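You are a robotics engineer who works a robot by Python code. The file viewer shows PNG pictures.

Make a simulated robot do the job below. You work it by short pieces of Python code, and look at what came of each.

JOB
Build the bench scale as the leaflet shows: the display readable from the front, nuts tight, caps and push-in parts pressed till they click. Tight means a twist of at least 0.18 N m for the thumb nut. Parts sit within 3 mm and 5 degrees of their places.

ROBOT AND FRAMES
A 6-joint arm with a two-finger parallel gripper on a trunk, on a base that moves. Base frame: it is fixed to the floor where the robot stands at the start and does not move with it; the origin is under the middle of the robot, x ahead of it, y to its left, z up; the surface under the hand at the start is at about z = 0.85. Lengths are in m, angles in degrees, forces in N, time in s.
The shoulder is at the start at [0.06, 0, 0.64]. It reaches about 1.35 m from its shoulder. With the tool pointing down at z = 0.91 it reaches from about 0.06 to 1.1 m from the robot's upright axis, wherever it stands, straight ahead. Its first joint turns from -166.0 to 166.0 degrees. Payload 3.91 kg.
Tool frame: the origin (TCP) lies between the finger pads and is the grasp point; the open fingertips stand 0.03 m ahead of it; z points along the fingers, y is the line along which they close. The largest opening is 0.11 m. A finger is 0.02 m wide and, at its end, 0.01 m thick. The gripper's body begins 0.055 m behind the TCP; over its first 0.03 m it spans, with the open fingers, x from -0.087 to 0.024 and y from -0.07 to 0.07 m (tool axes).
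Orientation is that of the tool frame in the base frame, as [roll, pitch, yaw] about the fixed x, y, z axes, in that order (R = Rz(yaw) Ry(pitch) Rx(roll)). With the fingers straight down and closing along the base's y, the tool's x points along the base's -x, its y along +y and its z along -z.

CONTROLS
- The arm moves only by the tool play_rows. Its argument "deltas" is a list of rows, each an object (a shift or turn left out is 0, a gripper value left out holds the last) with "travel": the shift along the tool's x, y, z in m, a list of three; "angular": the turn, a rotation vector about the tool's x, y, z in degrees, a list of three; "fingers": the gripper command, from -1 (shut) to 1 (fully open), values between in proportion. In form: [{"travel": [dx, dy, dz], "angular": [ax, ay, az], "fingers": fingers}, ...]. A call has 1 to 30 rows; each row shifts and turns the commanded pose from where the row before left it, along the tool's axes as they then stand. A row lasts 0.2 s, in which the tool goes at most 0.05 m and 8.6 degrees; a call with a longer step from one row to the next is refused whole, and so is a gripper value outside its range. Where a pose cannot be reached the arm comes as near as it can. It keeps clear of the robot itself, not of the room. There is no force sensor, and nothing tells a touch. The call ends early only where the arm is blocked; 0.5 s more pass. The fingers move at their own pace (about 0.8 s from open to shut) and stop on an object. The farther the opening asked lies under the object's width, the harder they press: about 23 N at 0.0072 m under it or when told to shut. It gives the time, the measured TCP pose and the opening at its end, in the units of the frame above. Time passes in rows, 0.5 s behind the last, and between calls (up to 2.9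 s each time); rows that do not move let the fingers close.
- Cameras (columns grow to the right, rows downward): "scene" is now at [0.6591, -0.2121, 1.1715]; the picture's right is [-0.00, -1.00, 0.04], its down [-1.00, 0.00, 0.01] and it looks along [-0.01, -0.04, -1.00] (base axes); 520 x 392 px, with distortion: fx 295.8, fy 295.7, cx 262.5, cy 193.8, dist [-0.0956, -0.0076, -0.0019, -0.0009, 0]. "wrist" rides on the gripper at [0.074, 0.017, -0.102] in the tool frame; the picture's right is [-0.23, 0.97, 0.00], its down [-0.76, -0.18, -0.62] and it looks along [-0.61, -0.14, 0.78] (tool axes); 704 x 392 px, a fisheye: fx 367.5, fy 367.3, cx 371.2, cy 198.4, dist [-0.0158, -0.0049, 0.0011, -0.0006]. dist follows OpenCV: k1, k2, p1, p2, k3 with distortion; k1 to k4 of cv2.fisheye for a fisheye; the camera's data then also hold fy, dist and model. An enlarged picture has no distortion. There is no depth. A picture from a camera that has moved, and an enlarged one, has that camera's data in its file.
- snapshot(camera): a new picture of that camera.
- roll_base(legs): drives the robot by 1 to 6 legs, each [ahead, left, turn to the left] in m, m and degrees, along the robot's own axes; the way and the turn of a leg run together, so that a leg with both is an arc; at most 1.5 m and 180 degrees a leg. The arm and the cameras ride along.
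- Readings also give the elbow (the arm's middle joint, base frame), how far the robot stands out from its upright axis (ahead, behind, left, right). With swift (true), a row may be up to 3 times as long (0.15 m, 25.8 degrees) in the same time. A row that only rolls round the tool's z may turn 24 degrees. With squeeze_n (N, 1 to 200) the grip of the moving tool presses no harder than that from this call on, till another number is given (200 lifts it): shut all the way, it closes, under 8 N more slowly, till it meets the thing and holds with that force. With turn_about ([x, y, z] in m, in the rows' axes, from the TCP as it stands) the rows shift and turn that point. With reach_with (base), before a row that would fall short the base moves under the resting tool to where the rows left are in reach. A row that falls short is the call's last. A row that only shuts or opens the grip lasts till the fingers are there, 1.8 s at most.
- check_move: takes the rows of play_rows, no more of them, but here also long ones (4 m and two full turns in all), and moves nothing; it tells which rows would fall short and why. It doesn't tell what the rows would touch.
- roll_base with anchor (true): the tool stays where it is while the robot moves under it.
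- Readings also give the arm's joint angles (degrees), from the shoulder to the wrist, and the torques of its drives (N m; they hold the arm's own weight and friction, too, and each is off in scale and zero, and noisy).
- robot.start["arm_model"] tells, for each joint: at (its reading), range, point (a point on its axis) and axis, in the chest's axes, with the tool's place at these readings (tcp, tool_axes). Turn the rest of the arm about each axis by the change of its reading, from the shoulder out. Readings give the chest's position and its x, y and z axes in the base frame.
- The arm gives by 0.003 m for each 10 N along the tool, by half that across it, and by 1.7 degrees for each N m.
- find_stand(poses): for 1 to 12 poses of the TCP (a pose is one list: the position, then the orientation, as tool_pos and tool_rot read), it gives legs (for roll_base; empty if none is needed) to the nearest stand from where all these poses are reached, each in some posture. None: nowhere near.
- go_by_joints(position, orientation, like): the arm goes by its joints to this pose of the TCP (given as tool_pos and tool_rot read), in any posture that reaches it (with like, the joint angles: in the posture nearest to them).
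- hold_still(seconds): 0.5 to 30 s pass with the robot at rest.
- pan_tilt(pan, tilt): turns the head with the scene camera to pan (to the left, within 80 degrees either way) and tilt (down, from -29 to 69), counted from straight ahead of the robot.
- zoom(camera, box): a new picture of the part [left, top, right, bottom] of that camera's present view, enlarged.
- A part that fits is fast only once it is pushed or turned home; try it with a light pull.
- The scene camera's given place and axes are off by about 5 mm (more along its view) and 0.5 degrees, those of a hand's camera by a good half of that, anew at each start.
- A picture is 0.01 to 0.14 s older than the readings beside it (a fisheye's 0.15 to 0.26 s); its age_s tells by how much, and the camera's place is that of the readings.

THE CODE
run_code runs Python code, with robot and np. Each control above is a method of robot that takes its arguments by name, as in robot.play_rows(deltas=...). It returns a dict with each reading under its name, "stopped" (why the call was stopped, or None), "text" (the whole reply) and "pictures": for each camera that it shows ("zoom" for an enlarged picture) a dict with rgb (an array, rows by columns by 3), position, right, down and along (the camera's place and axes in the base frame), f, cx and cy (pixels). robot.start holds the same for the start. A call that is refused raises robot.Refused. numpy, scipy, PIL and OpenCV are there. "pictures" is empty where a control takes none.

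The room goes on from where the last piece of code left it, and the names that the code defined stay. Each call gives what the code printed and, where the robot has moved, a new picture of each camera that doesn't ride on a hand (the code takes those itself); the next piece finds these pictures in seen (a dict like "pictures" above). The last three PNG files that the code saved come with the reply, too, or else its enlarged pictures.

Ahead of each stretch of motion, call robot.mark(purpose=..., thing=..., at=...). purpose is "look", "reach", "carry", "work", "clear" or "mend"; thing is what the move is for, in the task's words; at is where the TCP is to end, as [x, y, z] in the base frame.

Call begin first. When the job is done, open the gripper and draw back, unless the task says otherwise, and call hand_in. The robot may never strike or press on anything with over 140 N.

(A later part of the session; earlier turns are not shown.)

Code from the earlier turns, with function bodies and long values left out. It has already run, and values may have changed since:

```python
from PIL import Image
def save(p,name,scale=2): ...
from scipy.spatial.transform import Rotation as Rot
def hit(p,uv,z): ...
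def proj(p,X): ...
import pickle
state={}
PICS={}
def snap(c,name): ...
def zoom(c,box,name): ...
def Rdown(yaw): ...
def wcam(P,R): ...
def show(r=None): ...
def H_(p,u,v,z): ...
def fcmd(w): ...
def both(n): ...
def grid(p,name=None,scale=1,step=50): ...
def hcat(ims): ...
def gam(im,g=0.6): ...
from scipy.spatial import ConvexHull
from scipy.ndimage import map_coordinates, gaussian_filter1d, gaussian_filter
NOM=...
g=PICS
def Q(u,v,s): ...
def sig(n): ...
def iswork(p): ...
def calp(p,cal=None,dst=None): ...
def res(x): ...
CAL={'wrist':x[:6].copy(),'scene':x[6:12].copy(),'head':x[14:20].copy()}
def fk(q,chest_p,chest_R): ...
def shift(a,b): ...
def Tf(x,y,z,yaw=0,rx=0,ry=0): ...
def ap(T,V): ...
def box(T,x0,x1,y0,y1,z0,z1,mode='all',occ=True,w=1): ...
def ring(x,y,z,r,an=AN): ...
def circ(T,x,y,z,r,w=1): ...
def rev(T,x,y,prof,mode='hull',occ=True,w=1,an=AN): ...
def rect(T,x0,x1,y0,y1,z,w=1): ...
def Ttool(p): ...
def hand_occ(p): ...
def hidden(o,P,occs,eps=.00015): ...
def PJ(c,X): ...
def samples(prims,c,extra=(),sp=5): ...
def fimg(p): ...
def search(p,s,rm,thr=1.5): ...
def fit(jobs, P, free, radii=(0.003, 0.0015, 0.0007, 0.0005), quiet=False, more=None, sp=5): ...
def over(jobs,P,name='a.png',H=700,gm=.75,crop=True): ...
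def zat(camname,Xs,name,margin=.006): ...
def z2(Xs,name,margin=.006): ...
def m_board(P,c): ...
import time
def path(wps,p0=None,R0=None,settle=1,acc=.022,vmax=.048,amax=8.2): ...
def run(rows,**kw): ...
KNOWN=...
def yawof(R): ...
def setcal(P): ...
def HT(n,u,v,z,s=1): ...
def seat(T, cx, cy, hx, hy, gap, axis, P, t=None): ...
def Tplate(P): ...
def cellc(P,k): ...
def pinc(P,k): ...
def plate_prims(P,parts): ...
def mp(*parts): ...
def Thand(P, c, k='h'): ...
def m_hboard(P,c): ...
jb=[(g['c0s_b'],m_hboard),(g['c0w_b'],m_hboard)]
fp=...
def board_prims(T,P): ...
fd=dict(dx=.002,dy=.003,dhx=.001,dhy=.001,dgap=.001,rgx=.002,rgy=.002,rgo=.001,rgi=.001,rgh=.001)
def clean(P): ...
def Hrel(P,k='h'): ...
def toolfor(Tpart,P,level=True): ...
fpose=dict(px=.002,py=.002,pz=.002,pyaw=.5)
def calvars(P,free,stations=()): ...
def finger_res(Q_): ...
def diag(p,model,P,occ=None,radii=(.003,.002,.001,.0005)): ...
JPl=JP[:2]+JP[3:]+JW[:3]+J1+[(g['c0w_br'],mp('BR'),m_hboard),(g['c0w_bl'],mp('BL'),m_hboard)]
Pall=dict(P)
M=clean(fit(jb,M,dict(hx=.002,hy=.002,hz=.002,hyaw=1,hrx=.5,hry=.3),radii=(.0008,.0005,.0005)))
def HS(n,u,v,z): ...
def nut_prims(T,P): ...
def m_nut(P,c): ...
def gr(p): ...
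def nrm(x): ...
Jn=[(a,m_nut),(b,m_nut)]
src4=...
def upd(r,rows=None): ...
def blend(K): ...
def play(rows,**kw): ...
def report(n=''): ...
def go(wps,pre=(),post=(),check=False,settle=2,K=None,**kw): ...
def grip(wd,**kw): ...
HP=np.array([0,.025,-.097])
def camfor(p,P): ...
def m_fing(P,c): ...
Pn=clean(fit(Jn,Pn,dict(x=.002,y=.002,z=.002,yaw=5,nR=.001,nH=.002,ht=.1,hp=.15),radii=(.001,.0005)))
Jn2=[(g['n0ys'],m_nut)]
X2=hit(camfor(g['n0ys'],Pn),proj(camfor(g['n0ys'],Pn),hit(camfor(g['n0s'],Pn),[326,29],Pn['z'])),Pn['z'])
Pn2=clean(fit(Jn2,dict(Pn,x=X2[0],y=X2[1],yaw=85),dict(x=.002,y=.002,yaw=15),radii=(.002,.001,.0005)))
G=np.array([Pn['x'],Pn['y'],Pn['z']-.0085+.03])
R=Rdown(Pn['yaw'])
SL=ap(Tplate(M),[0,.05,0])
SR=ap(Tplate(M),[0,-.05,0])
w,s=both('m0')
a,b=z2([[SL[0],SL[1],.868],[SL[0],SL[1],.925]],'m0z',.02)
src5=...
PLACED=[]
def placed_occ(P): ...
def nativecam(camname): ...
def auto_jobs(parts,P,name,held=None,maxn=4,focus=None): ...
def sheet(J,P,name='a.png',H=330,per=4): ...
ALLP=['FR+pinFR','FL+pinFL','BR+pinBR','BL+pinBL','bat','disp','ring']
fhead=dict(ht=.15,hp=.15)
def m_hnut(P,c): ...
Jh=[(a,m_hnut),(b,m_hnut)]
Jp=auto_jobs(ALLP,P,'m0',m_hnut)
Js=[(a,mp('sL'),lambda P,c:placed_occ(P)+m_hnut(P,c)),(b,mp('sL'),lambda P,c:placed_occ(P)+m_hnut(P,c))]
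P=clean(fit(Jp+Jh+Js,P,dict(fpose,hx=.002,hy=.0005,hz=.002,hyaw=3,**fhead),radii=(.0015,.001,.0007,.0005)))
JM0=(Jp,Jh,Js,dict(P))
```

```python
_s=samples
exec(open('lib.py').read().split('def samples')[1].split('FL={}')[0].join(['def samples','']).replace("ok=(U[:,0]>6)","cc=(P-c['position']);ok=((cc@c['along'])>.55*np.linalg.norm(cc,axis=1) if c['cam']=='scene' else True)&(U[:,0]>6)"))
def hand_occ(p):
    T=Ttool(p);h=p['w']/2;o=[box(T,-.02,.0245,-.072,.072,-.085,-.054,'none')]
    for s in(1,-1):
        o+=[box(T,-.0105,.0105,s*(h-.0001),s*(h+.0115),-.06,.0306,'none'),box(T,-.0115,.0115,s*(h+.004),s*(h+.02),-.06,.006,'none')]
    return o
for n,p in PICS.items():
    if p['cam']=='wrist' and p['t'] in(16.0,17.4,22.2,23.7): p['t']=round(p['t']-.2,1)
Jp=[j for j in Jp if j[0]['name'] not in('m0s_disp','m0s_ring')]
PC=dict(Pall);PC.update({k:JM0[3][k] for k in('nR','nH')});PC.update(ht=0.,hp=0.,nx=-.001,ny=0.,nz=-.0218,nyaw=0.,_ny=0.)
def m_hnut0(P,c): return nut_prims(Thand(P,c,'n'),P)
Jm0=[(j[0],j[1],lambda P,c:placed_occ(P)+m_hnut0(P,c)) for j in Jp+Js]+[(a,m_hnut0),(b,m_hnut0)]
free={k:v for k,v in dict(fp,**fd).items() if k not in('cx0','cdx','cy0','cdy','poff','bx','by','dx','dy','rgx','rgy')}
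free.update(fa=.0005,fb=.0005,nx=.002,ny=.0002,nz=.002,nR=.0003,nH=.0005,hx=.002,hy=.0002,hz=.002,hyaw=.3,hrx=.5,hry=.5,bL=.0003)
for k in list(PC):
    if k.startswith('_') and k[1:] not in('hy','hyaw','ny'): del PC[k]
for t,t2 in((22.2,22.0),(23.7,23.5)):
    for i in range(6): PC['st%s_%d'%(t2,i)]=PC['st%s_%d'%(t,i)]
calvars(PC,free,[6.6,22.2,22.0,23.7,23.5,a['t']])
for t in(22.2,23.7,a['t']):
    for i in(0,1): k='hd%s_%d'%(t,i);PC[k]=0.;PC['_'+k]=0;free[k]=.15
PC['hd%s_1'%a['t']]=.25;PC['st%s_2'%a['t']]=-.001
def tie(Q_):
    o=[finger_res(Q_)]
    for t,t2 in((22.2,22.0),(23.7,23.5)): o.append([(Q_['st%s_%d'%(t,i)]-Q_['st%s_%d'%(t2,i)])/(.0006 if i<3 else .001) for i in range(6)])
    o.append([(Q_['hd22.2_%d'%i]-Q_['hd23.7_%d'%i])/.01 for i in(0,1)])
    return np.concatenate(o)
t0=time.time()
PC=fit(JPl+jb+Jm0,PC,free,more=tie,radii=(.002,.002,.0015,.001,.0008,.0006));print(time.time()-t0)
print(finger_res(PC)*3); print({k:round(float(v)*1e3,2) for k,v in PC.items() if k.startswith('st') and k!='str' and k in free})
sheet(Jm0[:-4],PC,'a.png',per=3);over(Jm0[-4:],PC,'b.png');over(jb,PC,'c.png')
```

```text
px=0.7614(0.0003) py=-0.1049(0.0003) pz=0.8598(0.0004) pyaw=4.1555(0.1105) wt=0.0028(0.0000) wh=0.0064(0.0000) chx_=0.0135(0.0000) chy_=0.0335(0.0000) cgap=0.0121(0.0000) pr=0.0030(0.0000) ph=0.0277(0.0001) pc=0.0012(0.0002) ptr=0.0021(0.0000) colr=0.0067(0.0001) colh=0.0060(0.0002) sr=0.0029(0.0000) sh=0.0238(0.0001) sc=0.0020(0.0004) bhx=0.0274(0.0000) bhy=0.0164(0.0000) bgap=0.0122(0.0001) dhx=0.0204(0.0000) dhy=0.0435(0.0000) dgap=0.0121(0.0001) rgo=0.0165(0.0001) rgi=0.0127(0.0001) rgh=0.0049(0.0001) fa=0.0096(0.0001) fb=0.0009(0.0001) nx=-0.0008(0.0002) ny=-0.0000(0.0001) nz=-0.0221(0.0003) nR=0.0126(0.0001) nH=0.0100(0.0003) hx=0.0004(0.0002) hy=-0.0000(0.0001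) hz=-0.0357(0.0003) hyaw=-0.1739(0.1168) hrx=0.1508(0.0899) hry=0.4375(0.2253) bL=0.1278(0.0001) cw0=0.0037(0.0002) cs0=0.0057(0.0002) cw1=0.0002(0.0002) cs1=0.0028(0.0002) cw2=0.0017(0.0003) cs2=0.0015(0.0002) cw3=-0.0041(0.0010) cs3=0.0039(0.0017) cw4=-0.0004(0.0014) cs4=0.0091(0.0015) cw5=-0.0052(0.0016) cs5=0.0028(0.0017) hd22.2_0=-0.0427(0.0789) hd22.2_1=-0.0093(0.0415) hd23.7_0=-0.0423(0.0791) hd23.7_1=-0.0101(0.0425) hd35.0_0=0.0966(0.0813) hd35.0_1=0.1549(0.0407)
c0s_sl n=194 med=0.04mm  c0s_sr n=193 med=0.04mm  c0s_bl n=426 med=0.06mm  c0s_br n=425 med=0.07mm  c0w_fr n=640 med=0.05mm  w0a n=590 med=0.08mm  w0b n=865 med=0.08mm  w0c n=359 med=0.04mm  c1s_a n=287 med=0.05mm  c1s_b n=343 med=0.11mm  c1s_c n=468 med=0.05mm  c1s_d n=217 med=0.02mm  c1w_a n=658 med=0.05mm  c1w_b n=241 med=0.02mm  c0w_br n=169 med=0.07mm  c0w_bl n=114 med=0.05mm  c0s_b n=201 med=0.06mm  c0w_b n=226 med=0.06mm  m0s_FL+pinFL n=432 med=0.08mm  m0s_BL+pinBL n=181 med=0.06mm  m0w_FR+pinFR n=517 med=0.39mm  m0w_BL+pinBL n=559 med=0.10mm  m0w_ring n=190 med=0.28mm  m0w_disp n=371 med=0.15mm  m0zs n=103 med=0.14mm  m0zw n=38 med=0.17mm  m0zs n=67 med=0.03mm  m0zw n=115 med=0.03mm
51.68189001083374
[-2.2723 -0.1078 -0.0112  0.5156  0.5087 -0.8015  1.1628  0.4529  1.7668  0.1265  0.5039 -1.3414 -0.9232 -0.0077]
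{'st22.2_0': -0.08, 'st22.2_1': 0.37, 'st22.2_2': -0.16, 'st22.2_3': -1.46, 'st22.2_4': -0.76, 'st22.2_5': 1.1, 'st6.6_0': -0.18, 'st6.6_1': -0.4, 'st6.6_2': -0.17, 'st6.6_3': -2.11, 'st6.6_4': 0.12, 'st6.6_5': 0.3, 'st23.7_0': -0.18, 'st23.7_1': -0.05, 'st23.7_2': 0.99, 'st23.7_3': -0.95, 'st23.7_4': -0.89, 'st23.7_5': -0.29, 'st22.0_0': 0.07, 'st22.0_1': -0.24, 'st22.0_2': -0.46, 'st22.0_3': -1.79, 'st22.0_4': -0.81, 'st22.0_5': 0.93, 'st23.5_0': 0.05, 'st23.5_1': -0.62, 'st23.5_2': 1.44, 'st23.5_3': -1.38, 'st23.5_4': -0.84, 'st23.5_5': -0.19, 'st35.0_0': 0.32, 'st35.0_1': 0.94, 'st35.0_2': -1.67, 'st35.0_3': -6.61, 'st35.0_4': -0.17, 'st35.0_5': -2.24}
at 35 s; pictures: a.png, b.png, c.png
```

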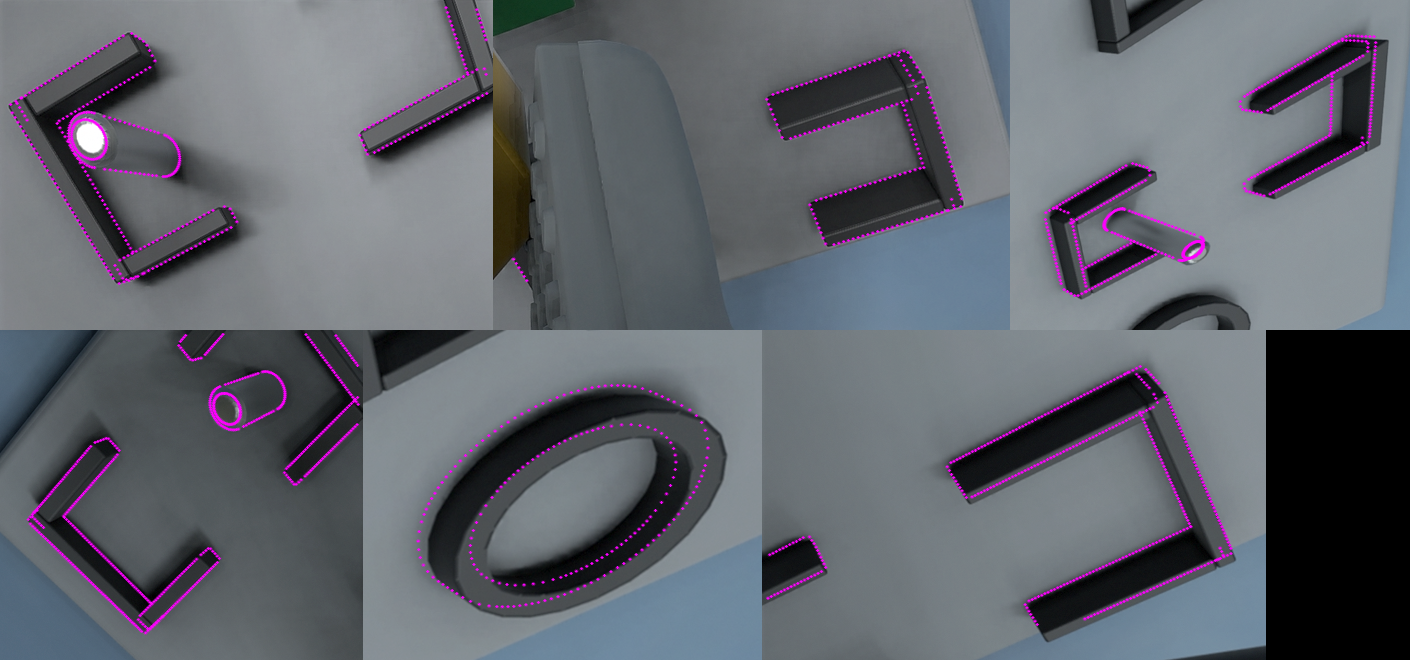

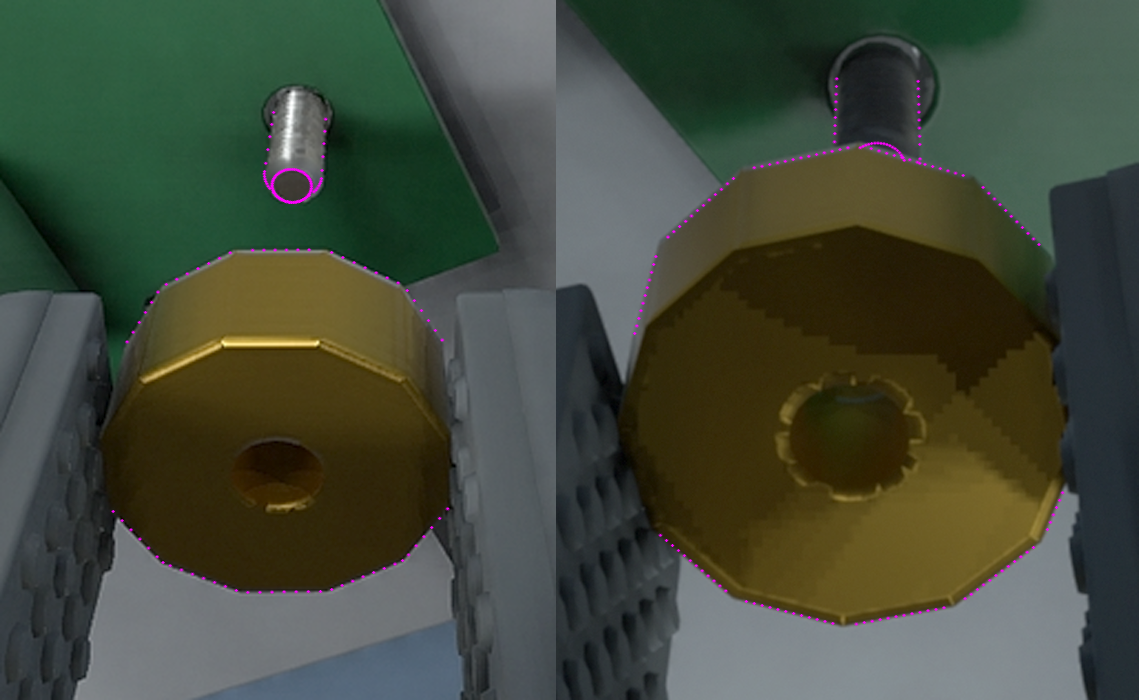

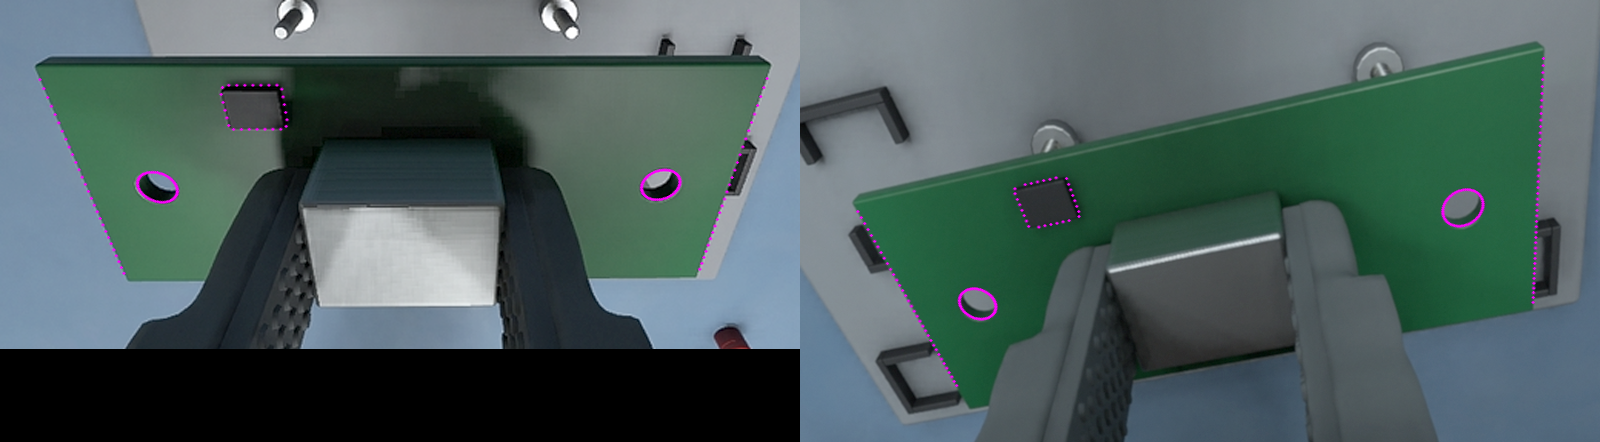

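```python
src6='''
def eqs(q):
    if 'eq' not in q: q['eq']=np.unique(ConvexHull(q['V']).equations.round(7),axis=0)
    return q['eq']
def samples(prims,c,extra=(),sp=5):
    o=c['position'];occs=[eqs(q) for q in list(prims)+list(extra)+hand_occ(c) if q['occ']]
    I=[];J=[];Tt=[];Wt=[];Po=[];off=0
    for q in prims:
        V=q['V'];E=q['E'];D=V-o
        if len(E) and ((D@c['along'])>(.45 if c['cam']=='scene' else .2)*np.linalg.norm(D,axis=1)).all():
            U=PJ(c,V)
            if isinstance(E,str): h=ConvexHull(U).vertices;E=list(zip(h,np.roll(h,-1)))
            for i,j in E:
                L=np.linalg.norm(U[i]-U[j])
                if L<.3: continue
                n=int(np.clip(L/sp,1,60));ts=(np.arange(n)+.5)/n
                if L>40: ts=ts[(ts*L>4)&((1-ts)*L>4)]
                for t in ts: I.append(i+off);J.append(j+off);Tt.append(t);Wt.append(q['w']*np.sqrt(min(1,L/sp)));Po.append(q.get('pol',0))
        off+=len(V)
    if not I: return None
    V=np.vstack([q['V'] for q in prims]);I,J,Tt,Wt,Po=map(np.array,(I,J,Tt,Wt,Po))
    P=V[I]+(V[J]-V[I])*Tt[:,None];U=PJ(c,P);d=PJ(c,P+(V[J]-V[I])*1e-3)-U;d/=np.linalg.norm(d,axis=1,keepdims=True)
    n=np.c_[d[:,1],-d[:,0]]   # outward for hull edges
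    h,w=c['rgb'].shape[:2];cc=P-o;dist=np.linalg.norm(cc,axis=1)
    ok=((cc@c['along'])>.55*dist if c['cam']=='scene' else True)&(U[:,0]>6)&(U[:,0]<w-7)&(U[:,1]>6)&(U[:,1]<h-7)&~hidden(o,P,occs)
    m=ok&(Po!=0)
    if m.any():
        far=o+1.5*(cc[m]+.0006*(n[m,:1]*c['right']+n[m,1:]*c['down']))
        ok[np.where(m)[0][hidden(o,far,[eqs(q) for q in prims if q['occ']]+[eqs(q) for q in hand_occ(c)],0)]]=False
    if not ok.any(): return None
    return dict(I=I[ok],J=J[ok],t=Tt[ok],w=Wt[ok],U=U[ok],d=d[ok],n=n[ok],pol=Po[ok],mpp=(cc[ok]@c['along'])/c['f'])
def search(p,s,rm,thr=1.2):
    rr=np.clip(rm/np.median(s['mpp']),2.5,70);o=np.arange(-rr-1,rr+1.01,.5);ch=fimg(p);gs=[]
    X=s['U'][:,None,None]+s['n'][:,None,None]*o[None,:,None,None]+s['d'][:,None,None]*np.arange(-2,3)[None,None,:,None]
    for im in ch: gs.append(np.gradient(map_coordinates(im,[X[...,1],X[...,0]],order=1,mode='nearest').mean(2),.5,axis=1))
    G=np.sqrt((gs[0]**2+gs[1]**2+gs[2]**2)/3);pol=s['pol'][:,None]
    G=np.where(pol==1,np.maximum(0,sum(gs)/3),G)            # dark part on a lighter ground
    G=np.where(pol==2,np.maximum(0,(gs[2]+gs[1]-2*gs[0])/2),G)  # red part
    G=np.where(pol==3,np.maximum(0,gs[2]-gs[0]),G)           # yellow part
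    G=gaussian_filter1d(G,1,axis=1)
    pk=(G[:,1:-1]>=G[:,:-2])&(G[:,1:-1]>G[:,2:]);sc=np.where(pk,np.sqrt(G[:,1:-1])*np.exp(-.5*(o[1:-1]/(rr*.9))**2),0)
    k=sc.argmax(1)+1;a=np.arange(len(k));g0,g1,g2=G[a,k-1],G[a,k],G[a,k+1]
    off=o[k]+.5*np.clip(.5*(g0-g2)/np.minimum(g0-2*g1+g2,-1e-9),-1,1)
    ok=(sc.max(1)>0)&(g1>thr)
    s['Q']=s['U']+s['n']*off[:,None];s['wq']=s['w']*ok*np.clip(g1/5,.3,1);s['off']=off
    return s
def polar(prims,k=1):
    for q in prims:
        if isinstance(q['E'],str): q['pol']=k
    return prims
_seat=seat
def seat(*a,**k): return polar(_seat(*a,**k))
_pp=plate_prims
def plate_prims(P,parts):
    o=_pp(P,[k for k in parts if k!='ring'])
    if 'ring' in parts:
        T=Tplate(P)
        for i in range(24):
            an=np.radians([i*15,i*15+15]);V=np.vstack([ring(P['rgx'],P['rgy'],z,r,an) for z in(0,P['rgh']) for r in(P['rgi'],P['rgo'])])
            o.append(dict(V=ap(T,V),E='hull',occ=True,w=1,pol=1))
    return o
'''
open('lib6.py','w').write(src6); exec(src6)
Q0=clean(PC);Q0.update(rgh=.006,rgi=.0125,rgo=.0165);setcal(PC)
ta=a['t'];f1={}
for i in range(6): Q0['st%s_%d'%(ta,i)]=0.;f1['st%s_%d'%(ta,i)]=.002 if i<3 else .005
Q0['st%s_2'%ta]=-.0015
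for i in(0,1): f1['hd%s_%d'%(ta,i)]=.2
t0=time.time()
Q1=fit(Jm0,Q0,dict(f1,nx=.002,nz=.002),radii=(.004,.003,.002,.0012,.0008,.0005));print(time.time()-t0)
print({k:round(float(v)*1e3,2) for k,v in Q1.items() if k in f1})
sheet(Jm0[:-4],Q1,'a.png',per=3);over(Jm0[-4:],Q1,'b.png')
```

```text
hd35.0_0=0.0829(0.0136) hd35.0_1=0.1497(0.0126) nx=-0.0009(0.0001) nz=-0.0221(0.0001)
m0s_FL+pinFL n=409 med=0.13mm  m0s_BL+pinBL n=169 med=0.06mm  m0w_FR+pinFR n=488 med=0.11mm  m0w_BL+pinBL n=536 med=0.06mm  m0w_ring n=260 med=0.10mm  m0w_disp n=338 med=0.29mm  m0zs n=103 med=0.09mm  m0zw n=31 med=0.14mm  m0zs n=67 med=0.03mm  m0zw n=114 med=0.03mm
5.775118350982666
{'hd35.0_0': 82.86, 'hd35.0_1': 149.7, 'st35.0_0': 0.59, 'st35.0_1': -0.09, 'st35.0_2': -2.17, 'st35.0_3': 6.55, 'st35.0_4': 3.11, 'st35.0_5': -1.15}
at 35 s; pictures: a.png, b.png
```

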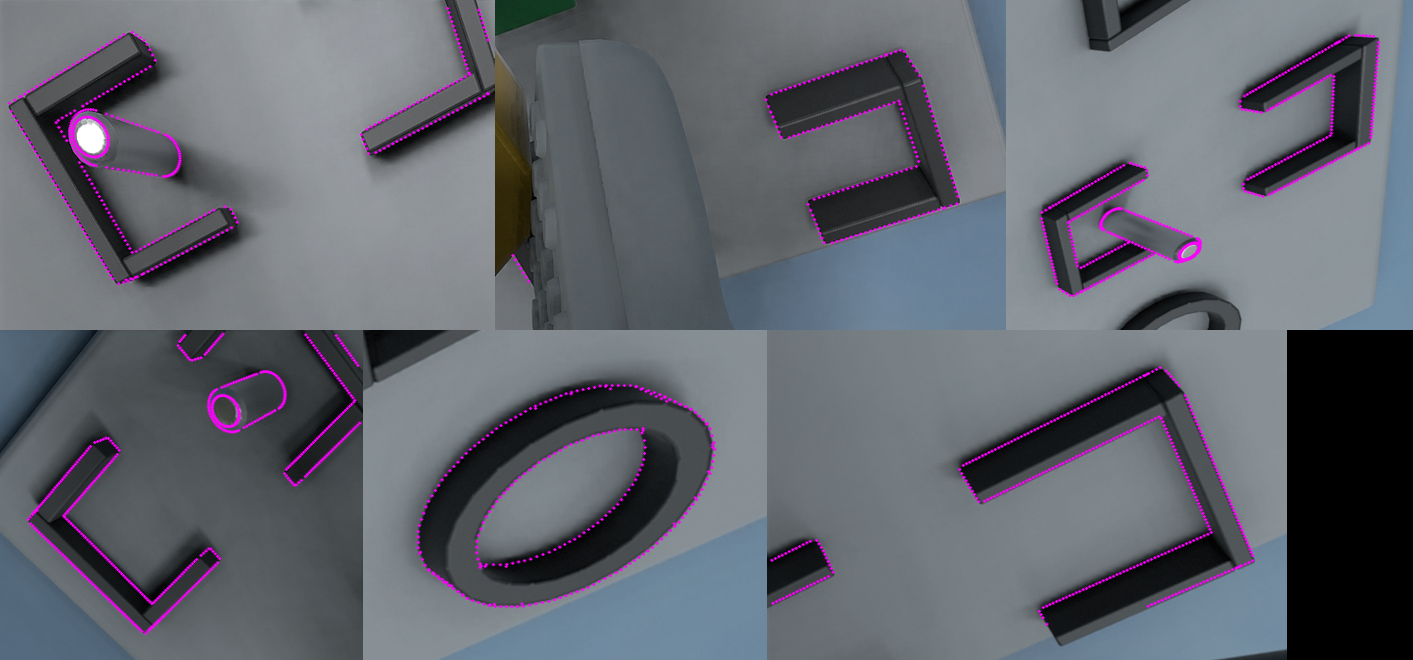

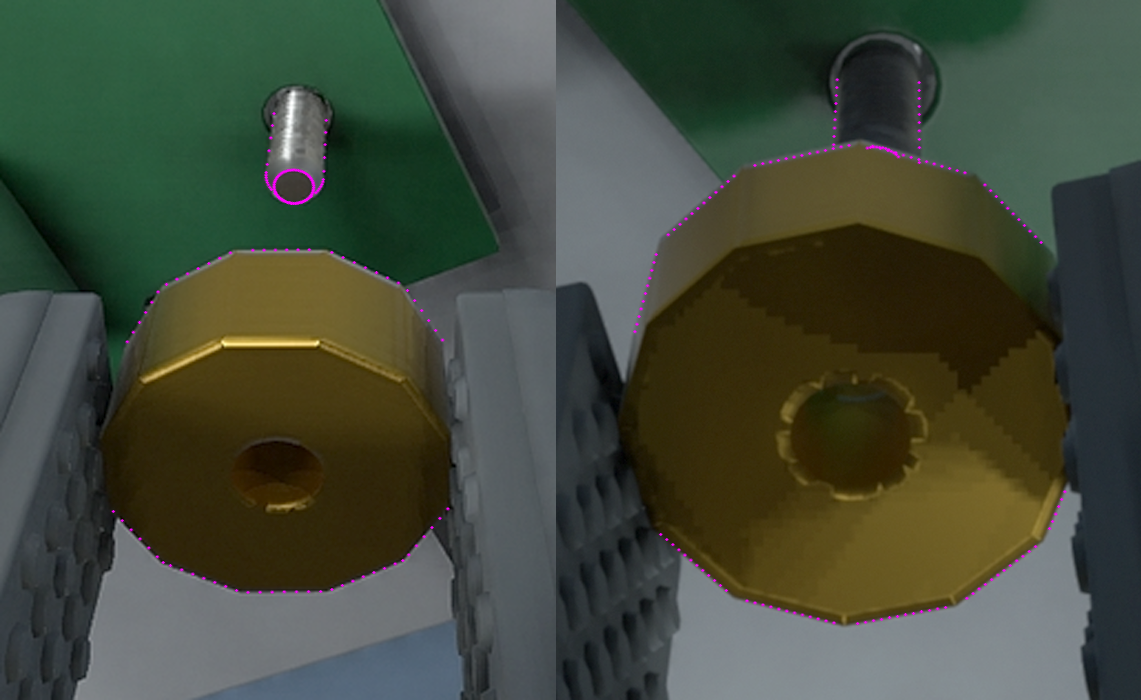

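```python
PC.update({k:Q1[k] for k in f1});PC.update(rgh=.006,rgi=.0125,rgo=.0165)
for k in('cgap','ptr','pc','colr','sc','str','bgap','dgap','sr','pr','hyaw','hrx','hry','bL'): free.pop(k,None)
t0=time.time()
PC=fit(JPl+jb+Jm0,PC,free,more=tie,radii=(.0015,.001,.0007),sp=8);print(time.time()-t0)
print(finger_res(PC)*3); print({k:round(float(v)*1e3,2) for k,v in PC.items() if k.startswith('st') and k!='str' and k in free})
c=camfor(a,PC)
print('nut in plate frame',ap(np.linalg.inv(Tplate(PC))@Thand(PC,c,'n'),[0,0,0]))
```

```text
px=0.7614(0.0003) py=-0.1047(0.0003) pz=0.8599(0.0004) pyaw=4.1449(0.0727) wt=0.0029(0.0000) wh=0.0065(0.0001) chx_=0.0135(0.0000) chy_=0.0335(0.0000) ph=0.0277(0.0001) colh=0.0060(0.0002) sh=0.0238(0.0001) bhx=0.0274(0.0000) bhy=0.0164(0.0000) dhx=0.0204(0.0000) dhy=0.0434(0.0000) rgo=0.0165(0.0001) rgi=0.0123(0.0001) rgh=0.0056(0.0001) fa=0.0096(0.0001) fb=0.0009(0.0001) nx=-0.0009(0.0002) ny=0.0000(0.0001) nz=-0.0220(0.0003) nR=0.0126(0.0001) nH=0.0101(0.0003) hx=0.0004(0.0002) hy=-0.0000(0.0001) hz=-0.0357(0.0003) cw0=0.0039(0.0002) cs0=0.0057(0.0001) cw1=-0.0001(0.0002) cs1=0.0028(0.0002) cw2=0.0018(0.0003) cs2=0.0013(0.0002) cw3=-0.0058(0.0010) cs3=0.0048(0.0017) cw4=-0.0016(0.0010) cs4=0.0093(0.0013) cw5=-0.0062(0.0009) cs5=0.0034(0.0010) hd22.2_0=-0.0589(0.0789) hd22.2_1=-0.0035(0.0420) hd23.7_0=-0.0590(0.0790) hd23.7_1=-0.0039(0.0429) hd35.0_0=0.0741(0.0810) hd35.0_1=0.1422(0.0416)
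c0s_sl n=189 med=0.02mm  c0s_sr n=187 med=0.04mm  c0s_bl n=305 med=0.06mm  c0s_br n=316 med=0.08mm  c0w_fr n=438 med=0.06mm  w0a n=417 med=0.07mm  w0b n=676 med=0.10mm  w0c n=218 med=0.05mm  c1s_a n=168 med=0.04mm  c1s_b n=245 med=0.08mm  c1s_c n=339 med=0.06mm  c1s_d n=159 med=0.02mm  c1w_a n=454 med=0.05mm  c1w_b n=142 med=0.02mm  c0w_br n=94 med=0.07mm  c0w_bl n=62 med=0.03mm  c0s_b n=172 med=0.04mm  c0w_b n=190 med=0.04mm  m0s_FL+pinFL n=304 med=0.08mm  m0s_BL+pinBL n=109 med=0.04mm  m0w_FR+pinFR n=362 med=0.09mm  m0w_BL+pinBL n=388 med=0.05mm  m0w_ring n=146 med=0.06mm  m0w_disp n=218 med=0.05mm  m0zs n=99 med=0.08mm  m0zw n=25 med=0.14mm  m0zs n=44 med=0.05mm  m0zw n=81 med=0.03mm
28.21305203437805
[-1.5969 -0.0369  0.6399  0.7593 -0.263  -1.3212  0.6267  0.1277  0.6916  0.0842 -0.1408 -0.8614 -0.2781  0.6862]
{'st22.2_0': -0.12, 'st22.2_1': 0.44, 'st22.2_2': -0.22, 'st22.2_3': -0.46, 'st22.2_4': -0.14, 'st22.2_5': 1.09, 'st6.6_0': -0.18, 'st6.6_1': -0.13, 'st6.6_2': -0.04, 'st6.6_3': -0.67, 'st6.6_4': 1.1, 'st6.6_5': -0.09, 'st23.7_0': -0.2, 'st23.7_1': 0.05, 'st23.7_2': 0.99, 'st23.7_3': 0.03, 'st23.7_4': -0.29, 'st23.7_5': -0.18, 'st22.0_0': -0.01, 'st22.0_1': -0.15, 'st22.0_2': -0.29, 'st22.0_3': -0.32, 'st22.0_4': -0.11, 'st22.0_5': 0.88, 'st23.5_0': 0.04, 'st23.5_1': -0.54, 'st23.5_2': 1.66, 'st23.5_3': 0.01, 'st23.5_4': -0.4, 'st23.5_5': -0.38, 'st35.0_0': 0.47, 'st35.0_1': 0.31, 'st35.0_2': -2.11, 'st35.0_3': 2.16, 'st35.0_4': 0.12, 'st35.0_5': -1.2}
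nut in plate frame [0.0015 0.0501 0.0595]
at 35 s; pictures: none, as the robot has not moved
```

```python
setcal(PC);M=clean(PC)
for k in list(M):
    if k.startswith('hd') and k[2].isdigit() or k in('Fwrist','Fscene'): del M[k]
M.update(ht=.07,hp=.14)
pickle.dump((CAL,NOM,M),open('cal.pkl','wb'))
state['p'],state['R']=c['tp'].copy(),c['tR'].copy()
M.update(hx=PC['nx'],hy=0.,hz=PC['nz'],hyaw=0.,hrx=0.,hry=0.)
src7='''
def locate(J,P,extra=None,radii=(.003,.002,.0012,.0007,.0005),apply=True,quiet=False,sig=(.002,.003)):
    """fit the hand's pose against the fixed plate (and any held part); returns params, true tool pose"""
    P=dict(P);t=J[0][0]['t'];f=dict(fhead);P['_ht']=P['ht'];P['_hp']=P['hp']
    for i in range(6): P['st%s_%d'%(t,i)]=0.;f['st%s_%d'%(t,i)]=sig[0] if i<3 else sig[1]
    f.update(extra or {});P=fit(J,P,f,radii=radii,quiet=quiet,sp=7);c=camfor(J[0][0],P)
    print('hand correction mm',np.array([P['st%s_%d'%(t,i)]*1e3 for i in range(3)]).round(2),'deg',np.degrees([P['st%s_%d'%(t,i)] for i in range(3,6)]).round(2),'head',round(P['ht'],2),round(P['hp'],2))
    if apply: state['p'],state['R']=c['tp'].copy(),c['tR'].copy()
    return P,c
def inplate(P,c,k='h'):
    T=np.linalg.inv(Tplate(P))@Thand(P,c,k);return T[:3,3],Rot.from_matrix(T[:3,:3]).as_euler('xyz',degrees=True).round(2)
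def keep(P,*ks):
    for k in ks+('ht','hp'): M[k]=float(P[k])
'''
open('lib7.py','w').write(src7); exec(src7)
def nutpose(sy,h,yaw): return toolfor(Tplate(M)@Tf(0,sy,h,yaw-M['pyaw']),M)
P1,R1=nutpose(.05,.045,160);P2,_=nutpose(.05,.0355,160)
go([dict(p=P1,R=R1,v=.012,r=.003),dict(p=P2,v=.005)],K=0)
def nutlook(name,sy,apply=False):
    X=ap(Tplate(M),[0,sy,.03]);a,b=z2([X],name+'z',.028);Jh=[(a,m_hnut),(b,m_hnut)]
    Jp=auto_jobs(ALLP,M,name,m_hnut,maxn=3)
    P,c=locate(Jp+Jh,M,dict(hx=.002,hy=.0005,hz=.003,hyaw=3,hry=2),apply=apply)
    print('nut in plate',*inplate(P,c));over(Jh,P,'a.png',crop=False,H=600);return P,c
P,c=nutlook('m1',.05)
```

```text
t 36.3 rows 6 cmd [ 0.7569 -0.0545  0.9174] yaw 160.0 read-cmd mm [-1.  -1.8  0.9] deg [ 0.22  0.03 -0.1 ] w 0.025 q [4.6, 10.4, 0.0, 93.6, 0.2, 75.8, -164.6] tq [1.0, -32.44, -0.31, -19.88, -0.09, 0.11, -0.12]
ht=0.2239(0.0180) hp=0.1944(0.0152) hx=-0.0008(0.0002) hy=-0.0000(0.0001) hz=-0.0224(0.0001) hyaw=-0.0050(1.7163) hry=-0.3439(1.1529)
m1s_FL+pinFL n=291 med=0.17mm  m1s_BL+pinBL n=94 med=0.13mm  m1s_bat n=113 med=0.06mm  m1w_BL+pinBL n=445 med=0.07mm  m1w_FR+pinFR n=433 med=0.09mm  m1w_ring n=207 med=0.09mm  m1zs n=58 med=0.04mm  m1zw n=80 med=0.08mm
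hand correction mm [-0.64 -0.35  1.75] deg [ 0.08  0.01 -0.1 ] head 0.22 0.19
nut in plate [-0.0007  0.0498  0.0368] [ -0.07  -0.38 155.75]
at 36 s; pictures: scene, a.png
```

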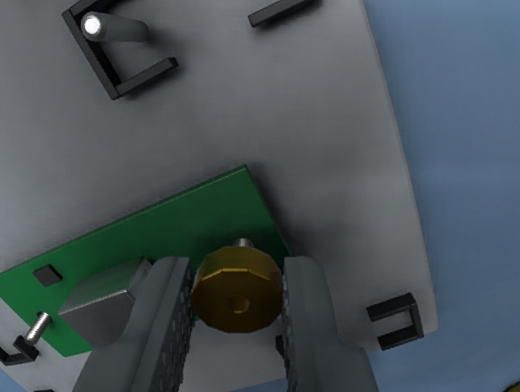

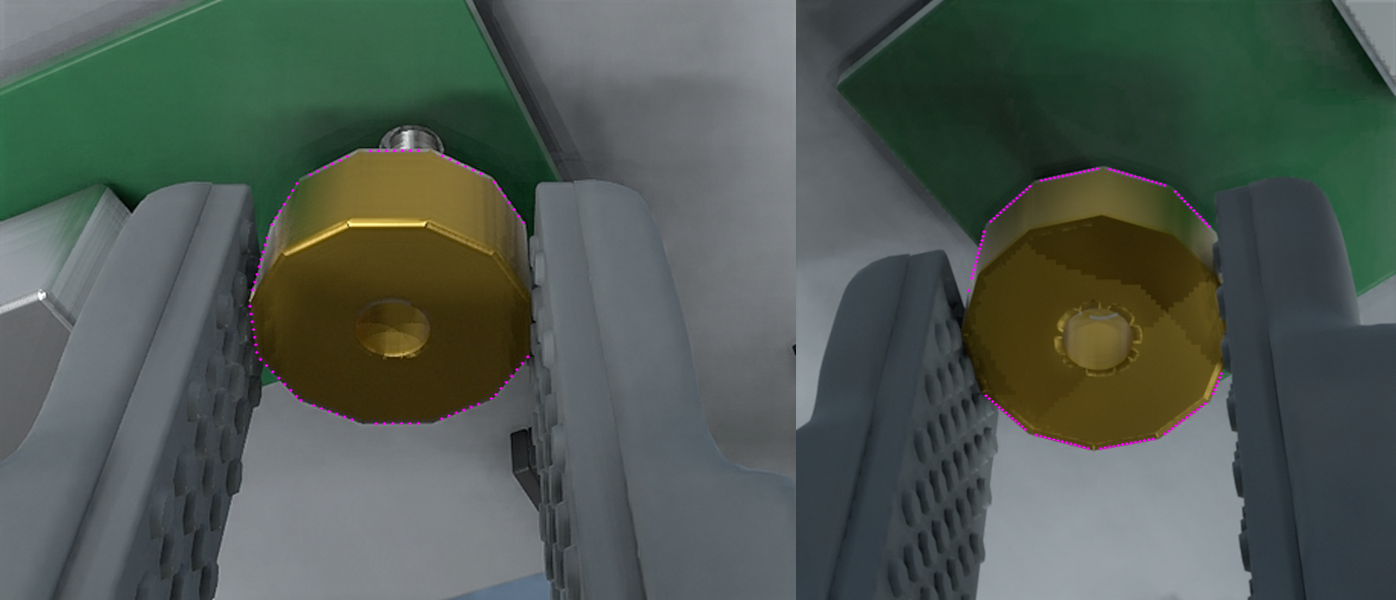

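```python
s=snap('scene','m1s');w=snap('wrist','m1w')
print('head shift px',shift(gr(g['m0s'])[262:330,200:280],gr(s)[262:330,200:280]),'wrist nut',shift(gr(g['m0w'])[115:175,335:397],gr(w)[115:175,335:397]))
Jp=[(p,mp(*n.split('_')[1].split('+')),lambda P,c:placed_occ(P)+m_hnut(P,c)) for n,p in PICS.items() if n.startswith('m1s_') or n.startswith('m1w_')]
sheet(Jp,P,'a.png',per=3)
for sub in(Jp[:3],Jp[3:]):
    P_,c_=locate(sub,M,apply=False)
```

```text
head shift px [-0.418  0.318] wrist nut [-0.0501  0.6843]
ht=0.0807(0.1169) hp=0.1350(0.1131)
m1s_FL+pinFL n=294 med=0.06mm  m1s_BL+pinBL n=93 med=0.05mm  m1s_bat n=113 med=0.04mm
hand correction mm [-0.58 -0.35  1.01] deg [ 0.09 -0.01 -0.17] head 0.08 0.14
ht=0.0700(0.1500) hp=0.1400(0.1500)
m1w_BL+pinBL n=445 med=0.07mm  m1w_FR+pinFR n=433 med=0.07mm  m1w_ring n=207 med=0.09mm
hand correction mm [-0.7  -0.44  1.89] deg [ 0.13 -0.02 -0.11] head 0.07 0.14
at 36 s; pictures: a.png
```

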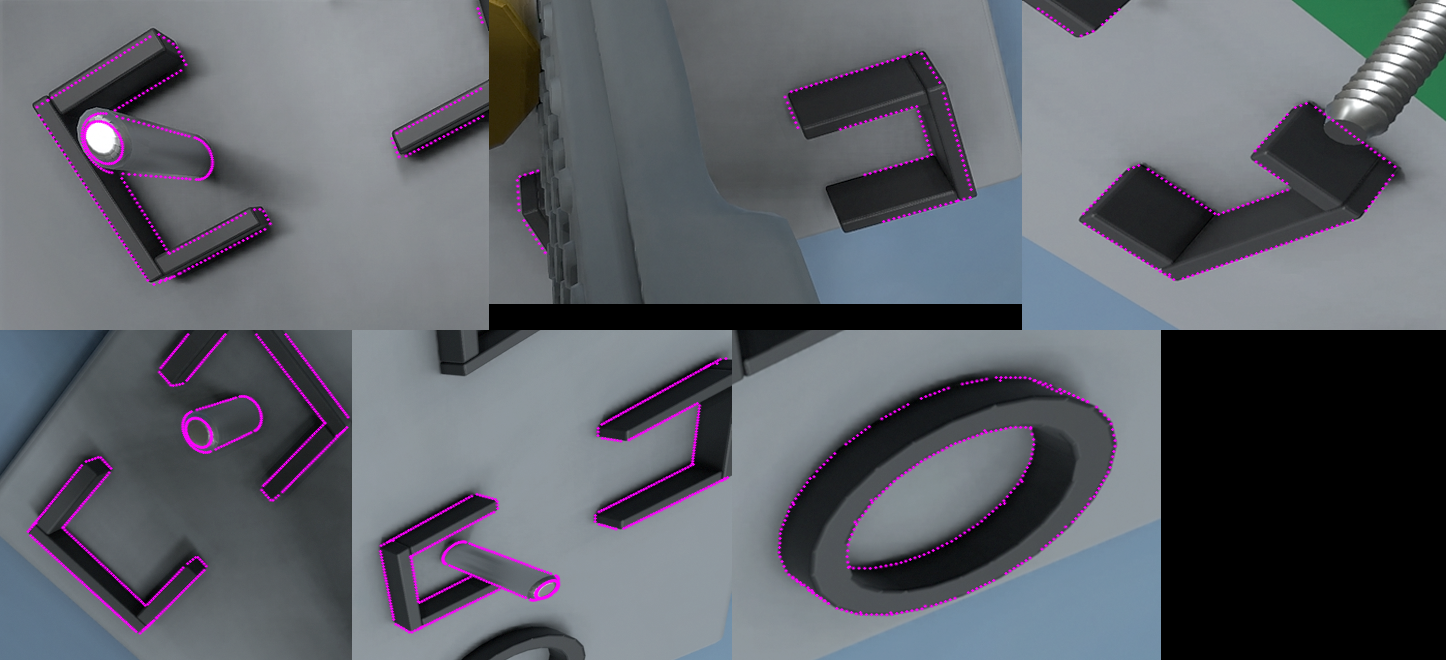

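```python
_go=go
def rest(s=.5): upd(robot.hold_still(seconds=s))
def go(wps,settle=0,hold=.5,K=None,pre=(),post=(),check=False,**kw):
    p0=state['p'].copy();rows,P,R=path(wps,settle=settle);rows=list(pre)+rows+list(post)
    if check:
        t=robot.check_move(deltas=rows[:30])['text']
        if 'every row' not in t: print(t);raise RuntimeError('reach')
    r=run(rows,**kw)
    ex=[l for l in r['text'].split('\n') if l.split(':')[0] not in KNOWN]
    if ex: print(ex)
    if hold: rest(hold)
    report('rows %d'%len(rows))
    if K is None: K=.3 if np.linalg.norm(P-p0)>.045 and hold else 0
    if K: blend(K)
    return r
rest();report()
P,c=nutlook('m2',.05)
def jobs_of(name,held): return [(p,mp(*n.split('_')[1].split('+')),lambda P,c:placed_occ(P)+(held(P,c) if held else [])) for n,p in PICS.items() if n.startswith(name+'s_') or n.startswith(name+'w_')]
Jp=jobs_of('m2',m_hnut)
for sub in(Jp[:3],Jp[3:]):
    P_,c_=locate(sub,M,apply=False)
```

```text
t 36.8  cmd [ 0.7569 -0.0545  0.9174] yaw 160.0 read-cmd mm [-1.  -1.8  0.9] deg [ 0.22  0.03 -0.1 ] w 0.025 q [4.6, 10.4, 0.0, 93.6, 0.2, 75.8, -164.6] tq [1.18, -32.51, -0.27, -19.96, -0.17, 0.25, -0.06]
ht=0.0738(0.0155) hp=0.1402(0.0144) hx=-0.0011(0.0002) hy=0.0000(0.0001) hz=-0.0220(0.0001) hyaw=-0.3098(1.6105) hry=-0.2860(1.0858)
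m2s_FL+pinFL n=291 med=0.13mm  m2s_BL+pinBL n=92 med=0.10mm  m2s_bat n=116 med=0.08mm  m2w_BL+pinBL n=449 med=0.10mm  m2w_FR+pinFR n=431 med=0.13mm  m2w_ring n=205 med=0.06mm  m2zs n=50 med=0.05mm  m2zw n=89 med=0.06mm
hand correction mm [-0.78 -0.58  0.68] deg [ 0.1  -0.2  -0.12] head 0.07 0.14
nut in plate [-0.0006  0.0494  0.0362] [ -0.17  -0.13 155.43]
ht=0.0779(0.1169) hp=0.1383(0.1131)
m2s_FL+pinFL n=294 med=0.06mm  m2s_BL+pinBL n=93 med=0.06mm  m2s_bat n=115 med=0.04mm
hand correction mm [-0.61 -0.36  0.94] deg [ 0.1  -0.02 -0.17] head 0.08 0.14
ht=0.0700(0.1500) hp=0.1400(0.1500)
m2w_BL+pinBL n=449 med=0.08mm  m2w_FR+pinFR n=431 med=0.07mm  m2w_ring n=205 med=0.09mm
hand correction mm [-0.6  -0.58  0.61] deg [ 0.15 -0.05 -0.11] head 0.07 0.14
at 37 s; pictures: scene, a.png
```

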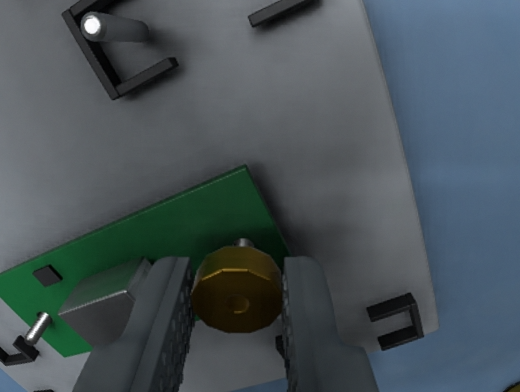

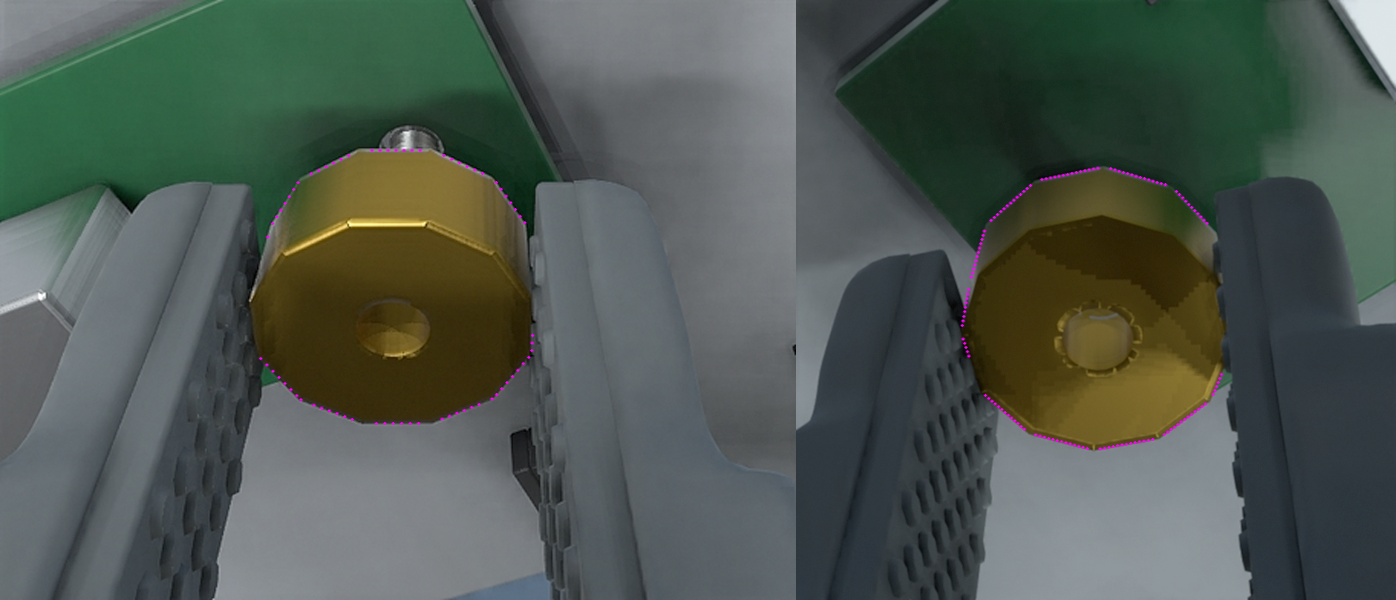

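```python
JM2=Jp
state['p']=state['p']+np.array([-.0006,-.0005,.00075]);keep(P,'hx','hz');M['hx']=-.0009
P1,R1=nutpose(.05,.0345,160);P2,_=nutpose(.05,.031,160)
go([dict(p=P1,v=.004,r=0),dict(p=P2,v=.004)],K=0)
P,c=nutlook('m3',.05)
```

```text
t 38.2 rows 2 cmd [ 0.757  -0.0546  0.9129] yaw 160.0 read-cmd mm [ 0.3 -1.1 -0.6] deg [ 0.22  0.03 -0.1 ] w 0.025 q [4.6, 10.6, 0.0, 94.0, 0.2, 75.3, -164.5] tq [0.75, -32.94, 0.19, -20.65, -0.13, 0.12, -0.09]
ht=0.0821(0.0161) hp=0.1417(0.0149) hx=-0.0009(0.0001) hy=0.0000(0.0001) hz=-0.0221(0.0001) hyaw=-0.2787(1.7266) hry=-0.4172(1.0172)
m3s_FL+pinFL n=298 med=0.13mm  m3s_BL+pinBL n=88 med=0.11mm  m3s_bat n=113 med=0.08mm  m3w_BL+pinBL n=458 med=0.10mm  m3w_FR+pinFR n=418 med=0.15mm  m3w_ring n=209 med=0.07mm  m3zs n=53 med=0.04mm  m3zw n=76 med=0.08mm
hand correction mm [-0.31 -0.42 -0.22] deg [ 0.07 -0.14 -0.12] head 0.08 0.14
nut in plate [-0.0003  0.0496  0.0307] [ -0.11  -0.31 155.46]
at 38 s; pictures: scene, a.png
```

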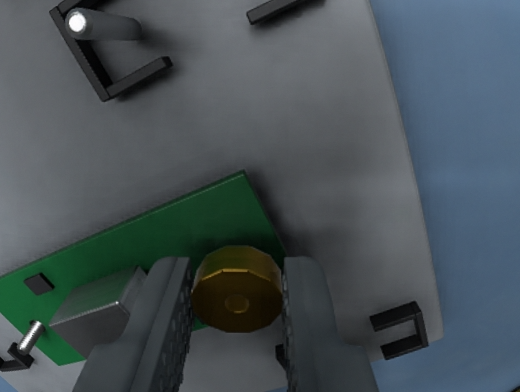

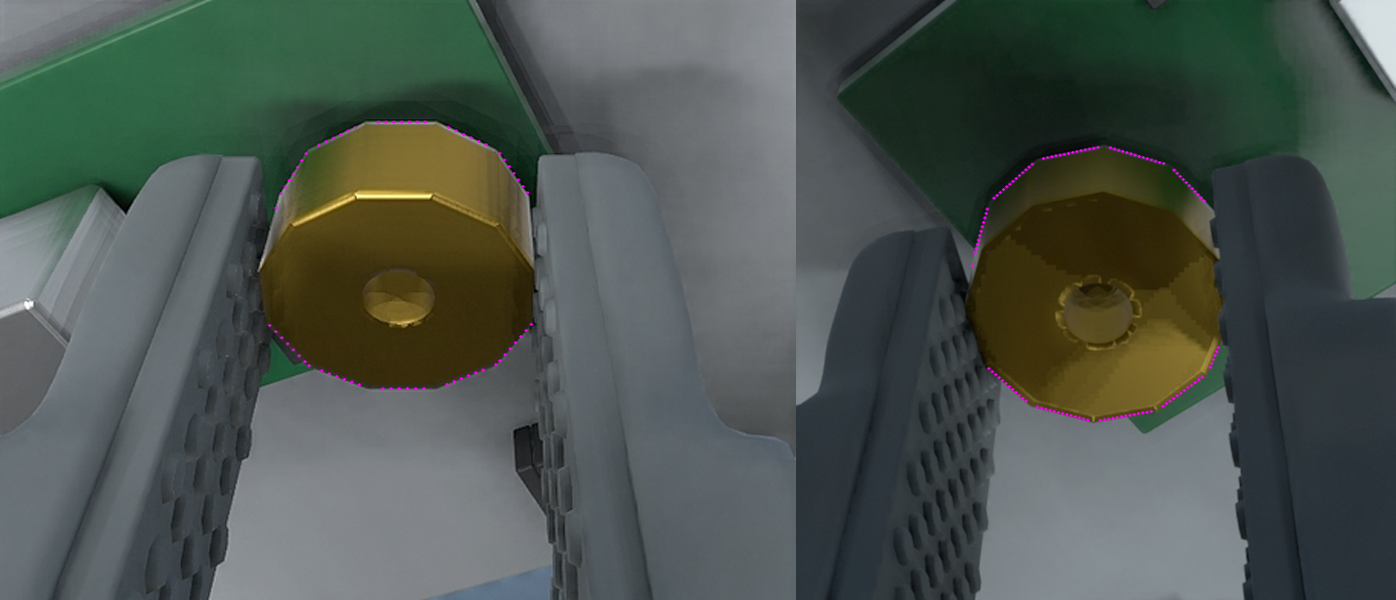

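```python
JM3=jobs_of('m3',m_hnut)
state['p']=state['p']+np.array([-.0002,-.0003,-.0002])
P2,_=nutpose(.05,.026,160)
go([dict(p=P2,v=.004)],K=0)
P,c=nutlook('m4',.05)
```

```text
t 39.2 rows 2 cmd [ 0.757  -0.0546  0.9079] yaw 160.0 read-cmd mm [ 0.  -0.   3.3] deg [ 0.13  0.06 -0.1 ] w 0.025 q [4.6, 10.6, 0.0, 94.1, 0.2, 75.1, -164.5] tq [1.03, -29.53, -0.13, -18.14, -0.1, 0.19, -0.1]
ht=0.0546(0.0160) hp=0.1381(0.0164) hx=-0.0009(0.0001) hy=0.0000(0.0001) hz=-0.0222(0.0001) hyaw=-0.4524(1.6825) hry=-0.1572(1.0255)
m4s_FL+pinFL n=294 med=0.19mm  m4s_BL+pinBL n=86 med=0.12mm  m4s_bat n=109 med=0.19mm  m4w_bat n=180 med=0.13mm  m4w_BL+pinBL n=453 med=0.11mm  m4w_FR+pinFR n=412 med=0.08mm  m4zs n=51 med=0.06mm  m4zw n=84 med=0.08mm
hand correction mm [-0.24 -0.01  3.03] deg [ 0.1  -0.13 -0.11] head 0.05 0.14
nut in plate [-0.0002  0.05    0.0289] [ -0.14  -0.07 155.3 ]
at 39 s; pictures: scene, a.png
```

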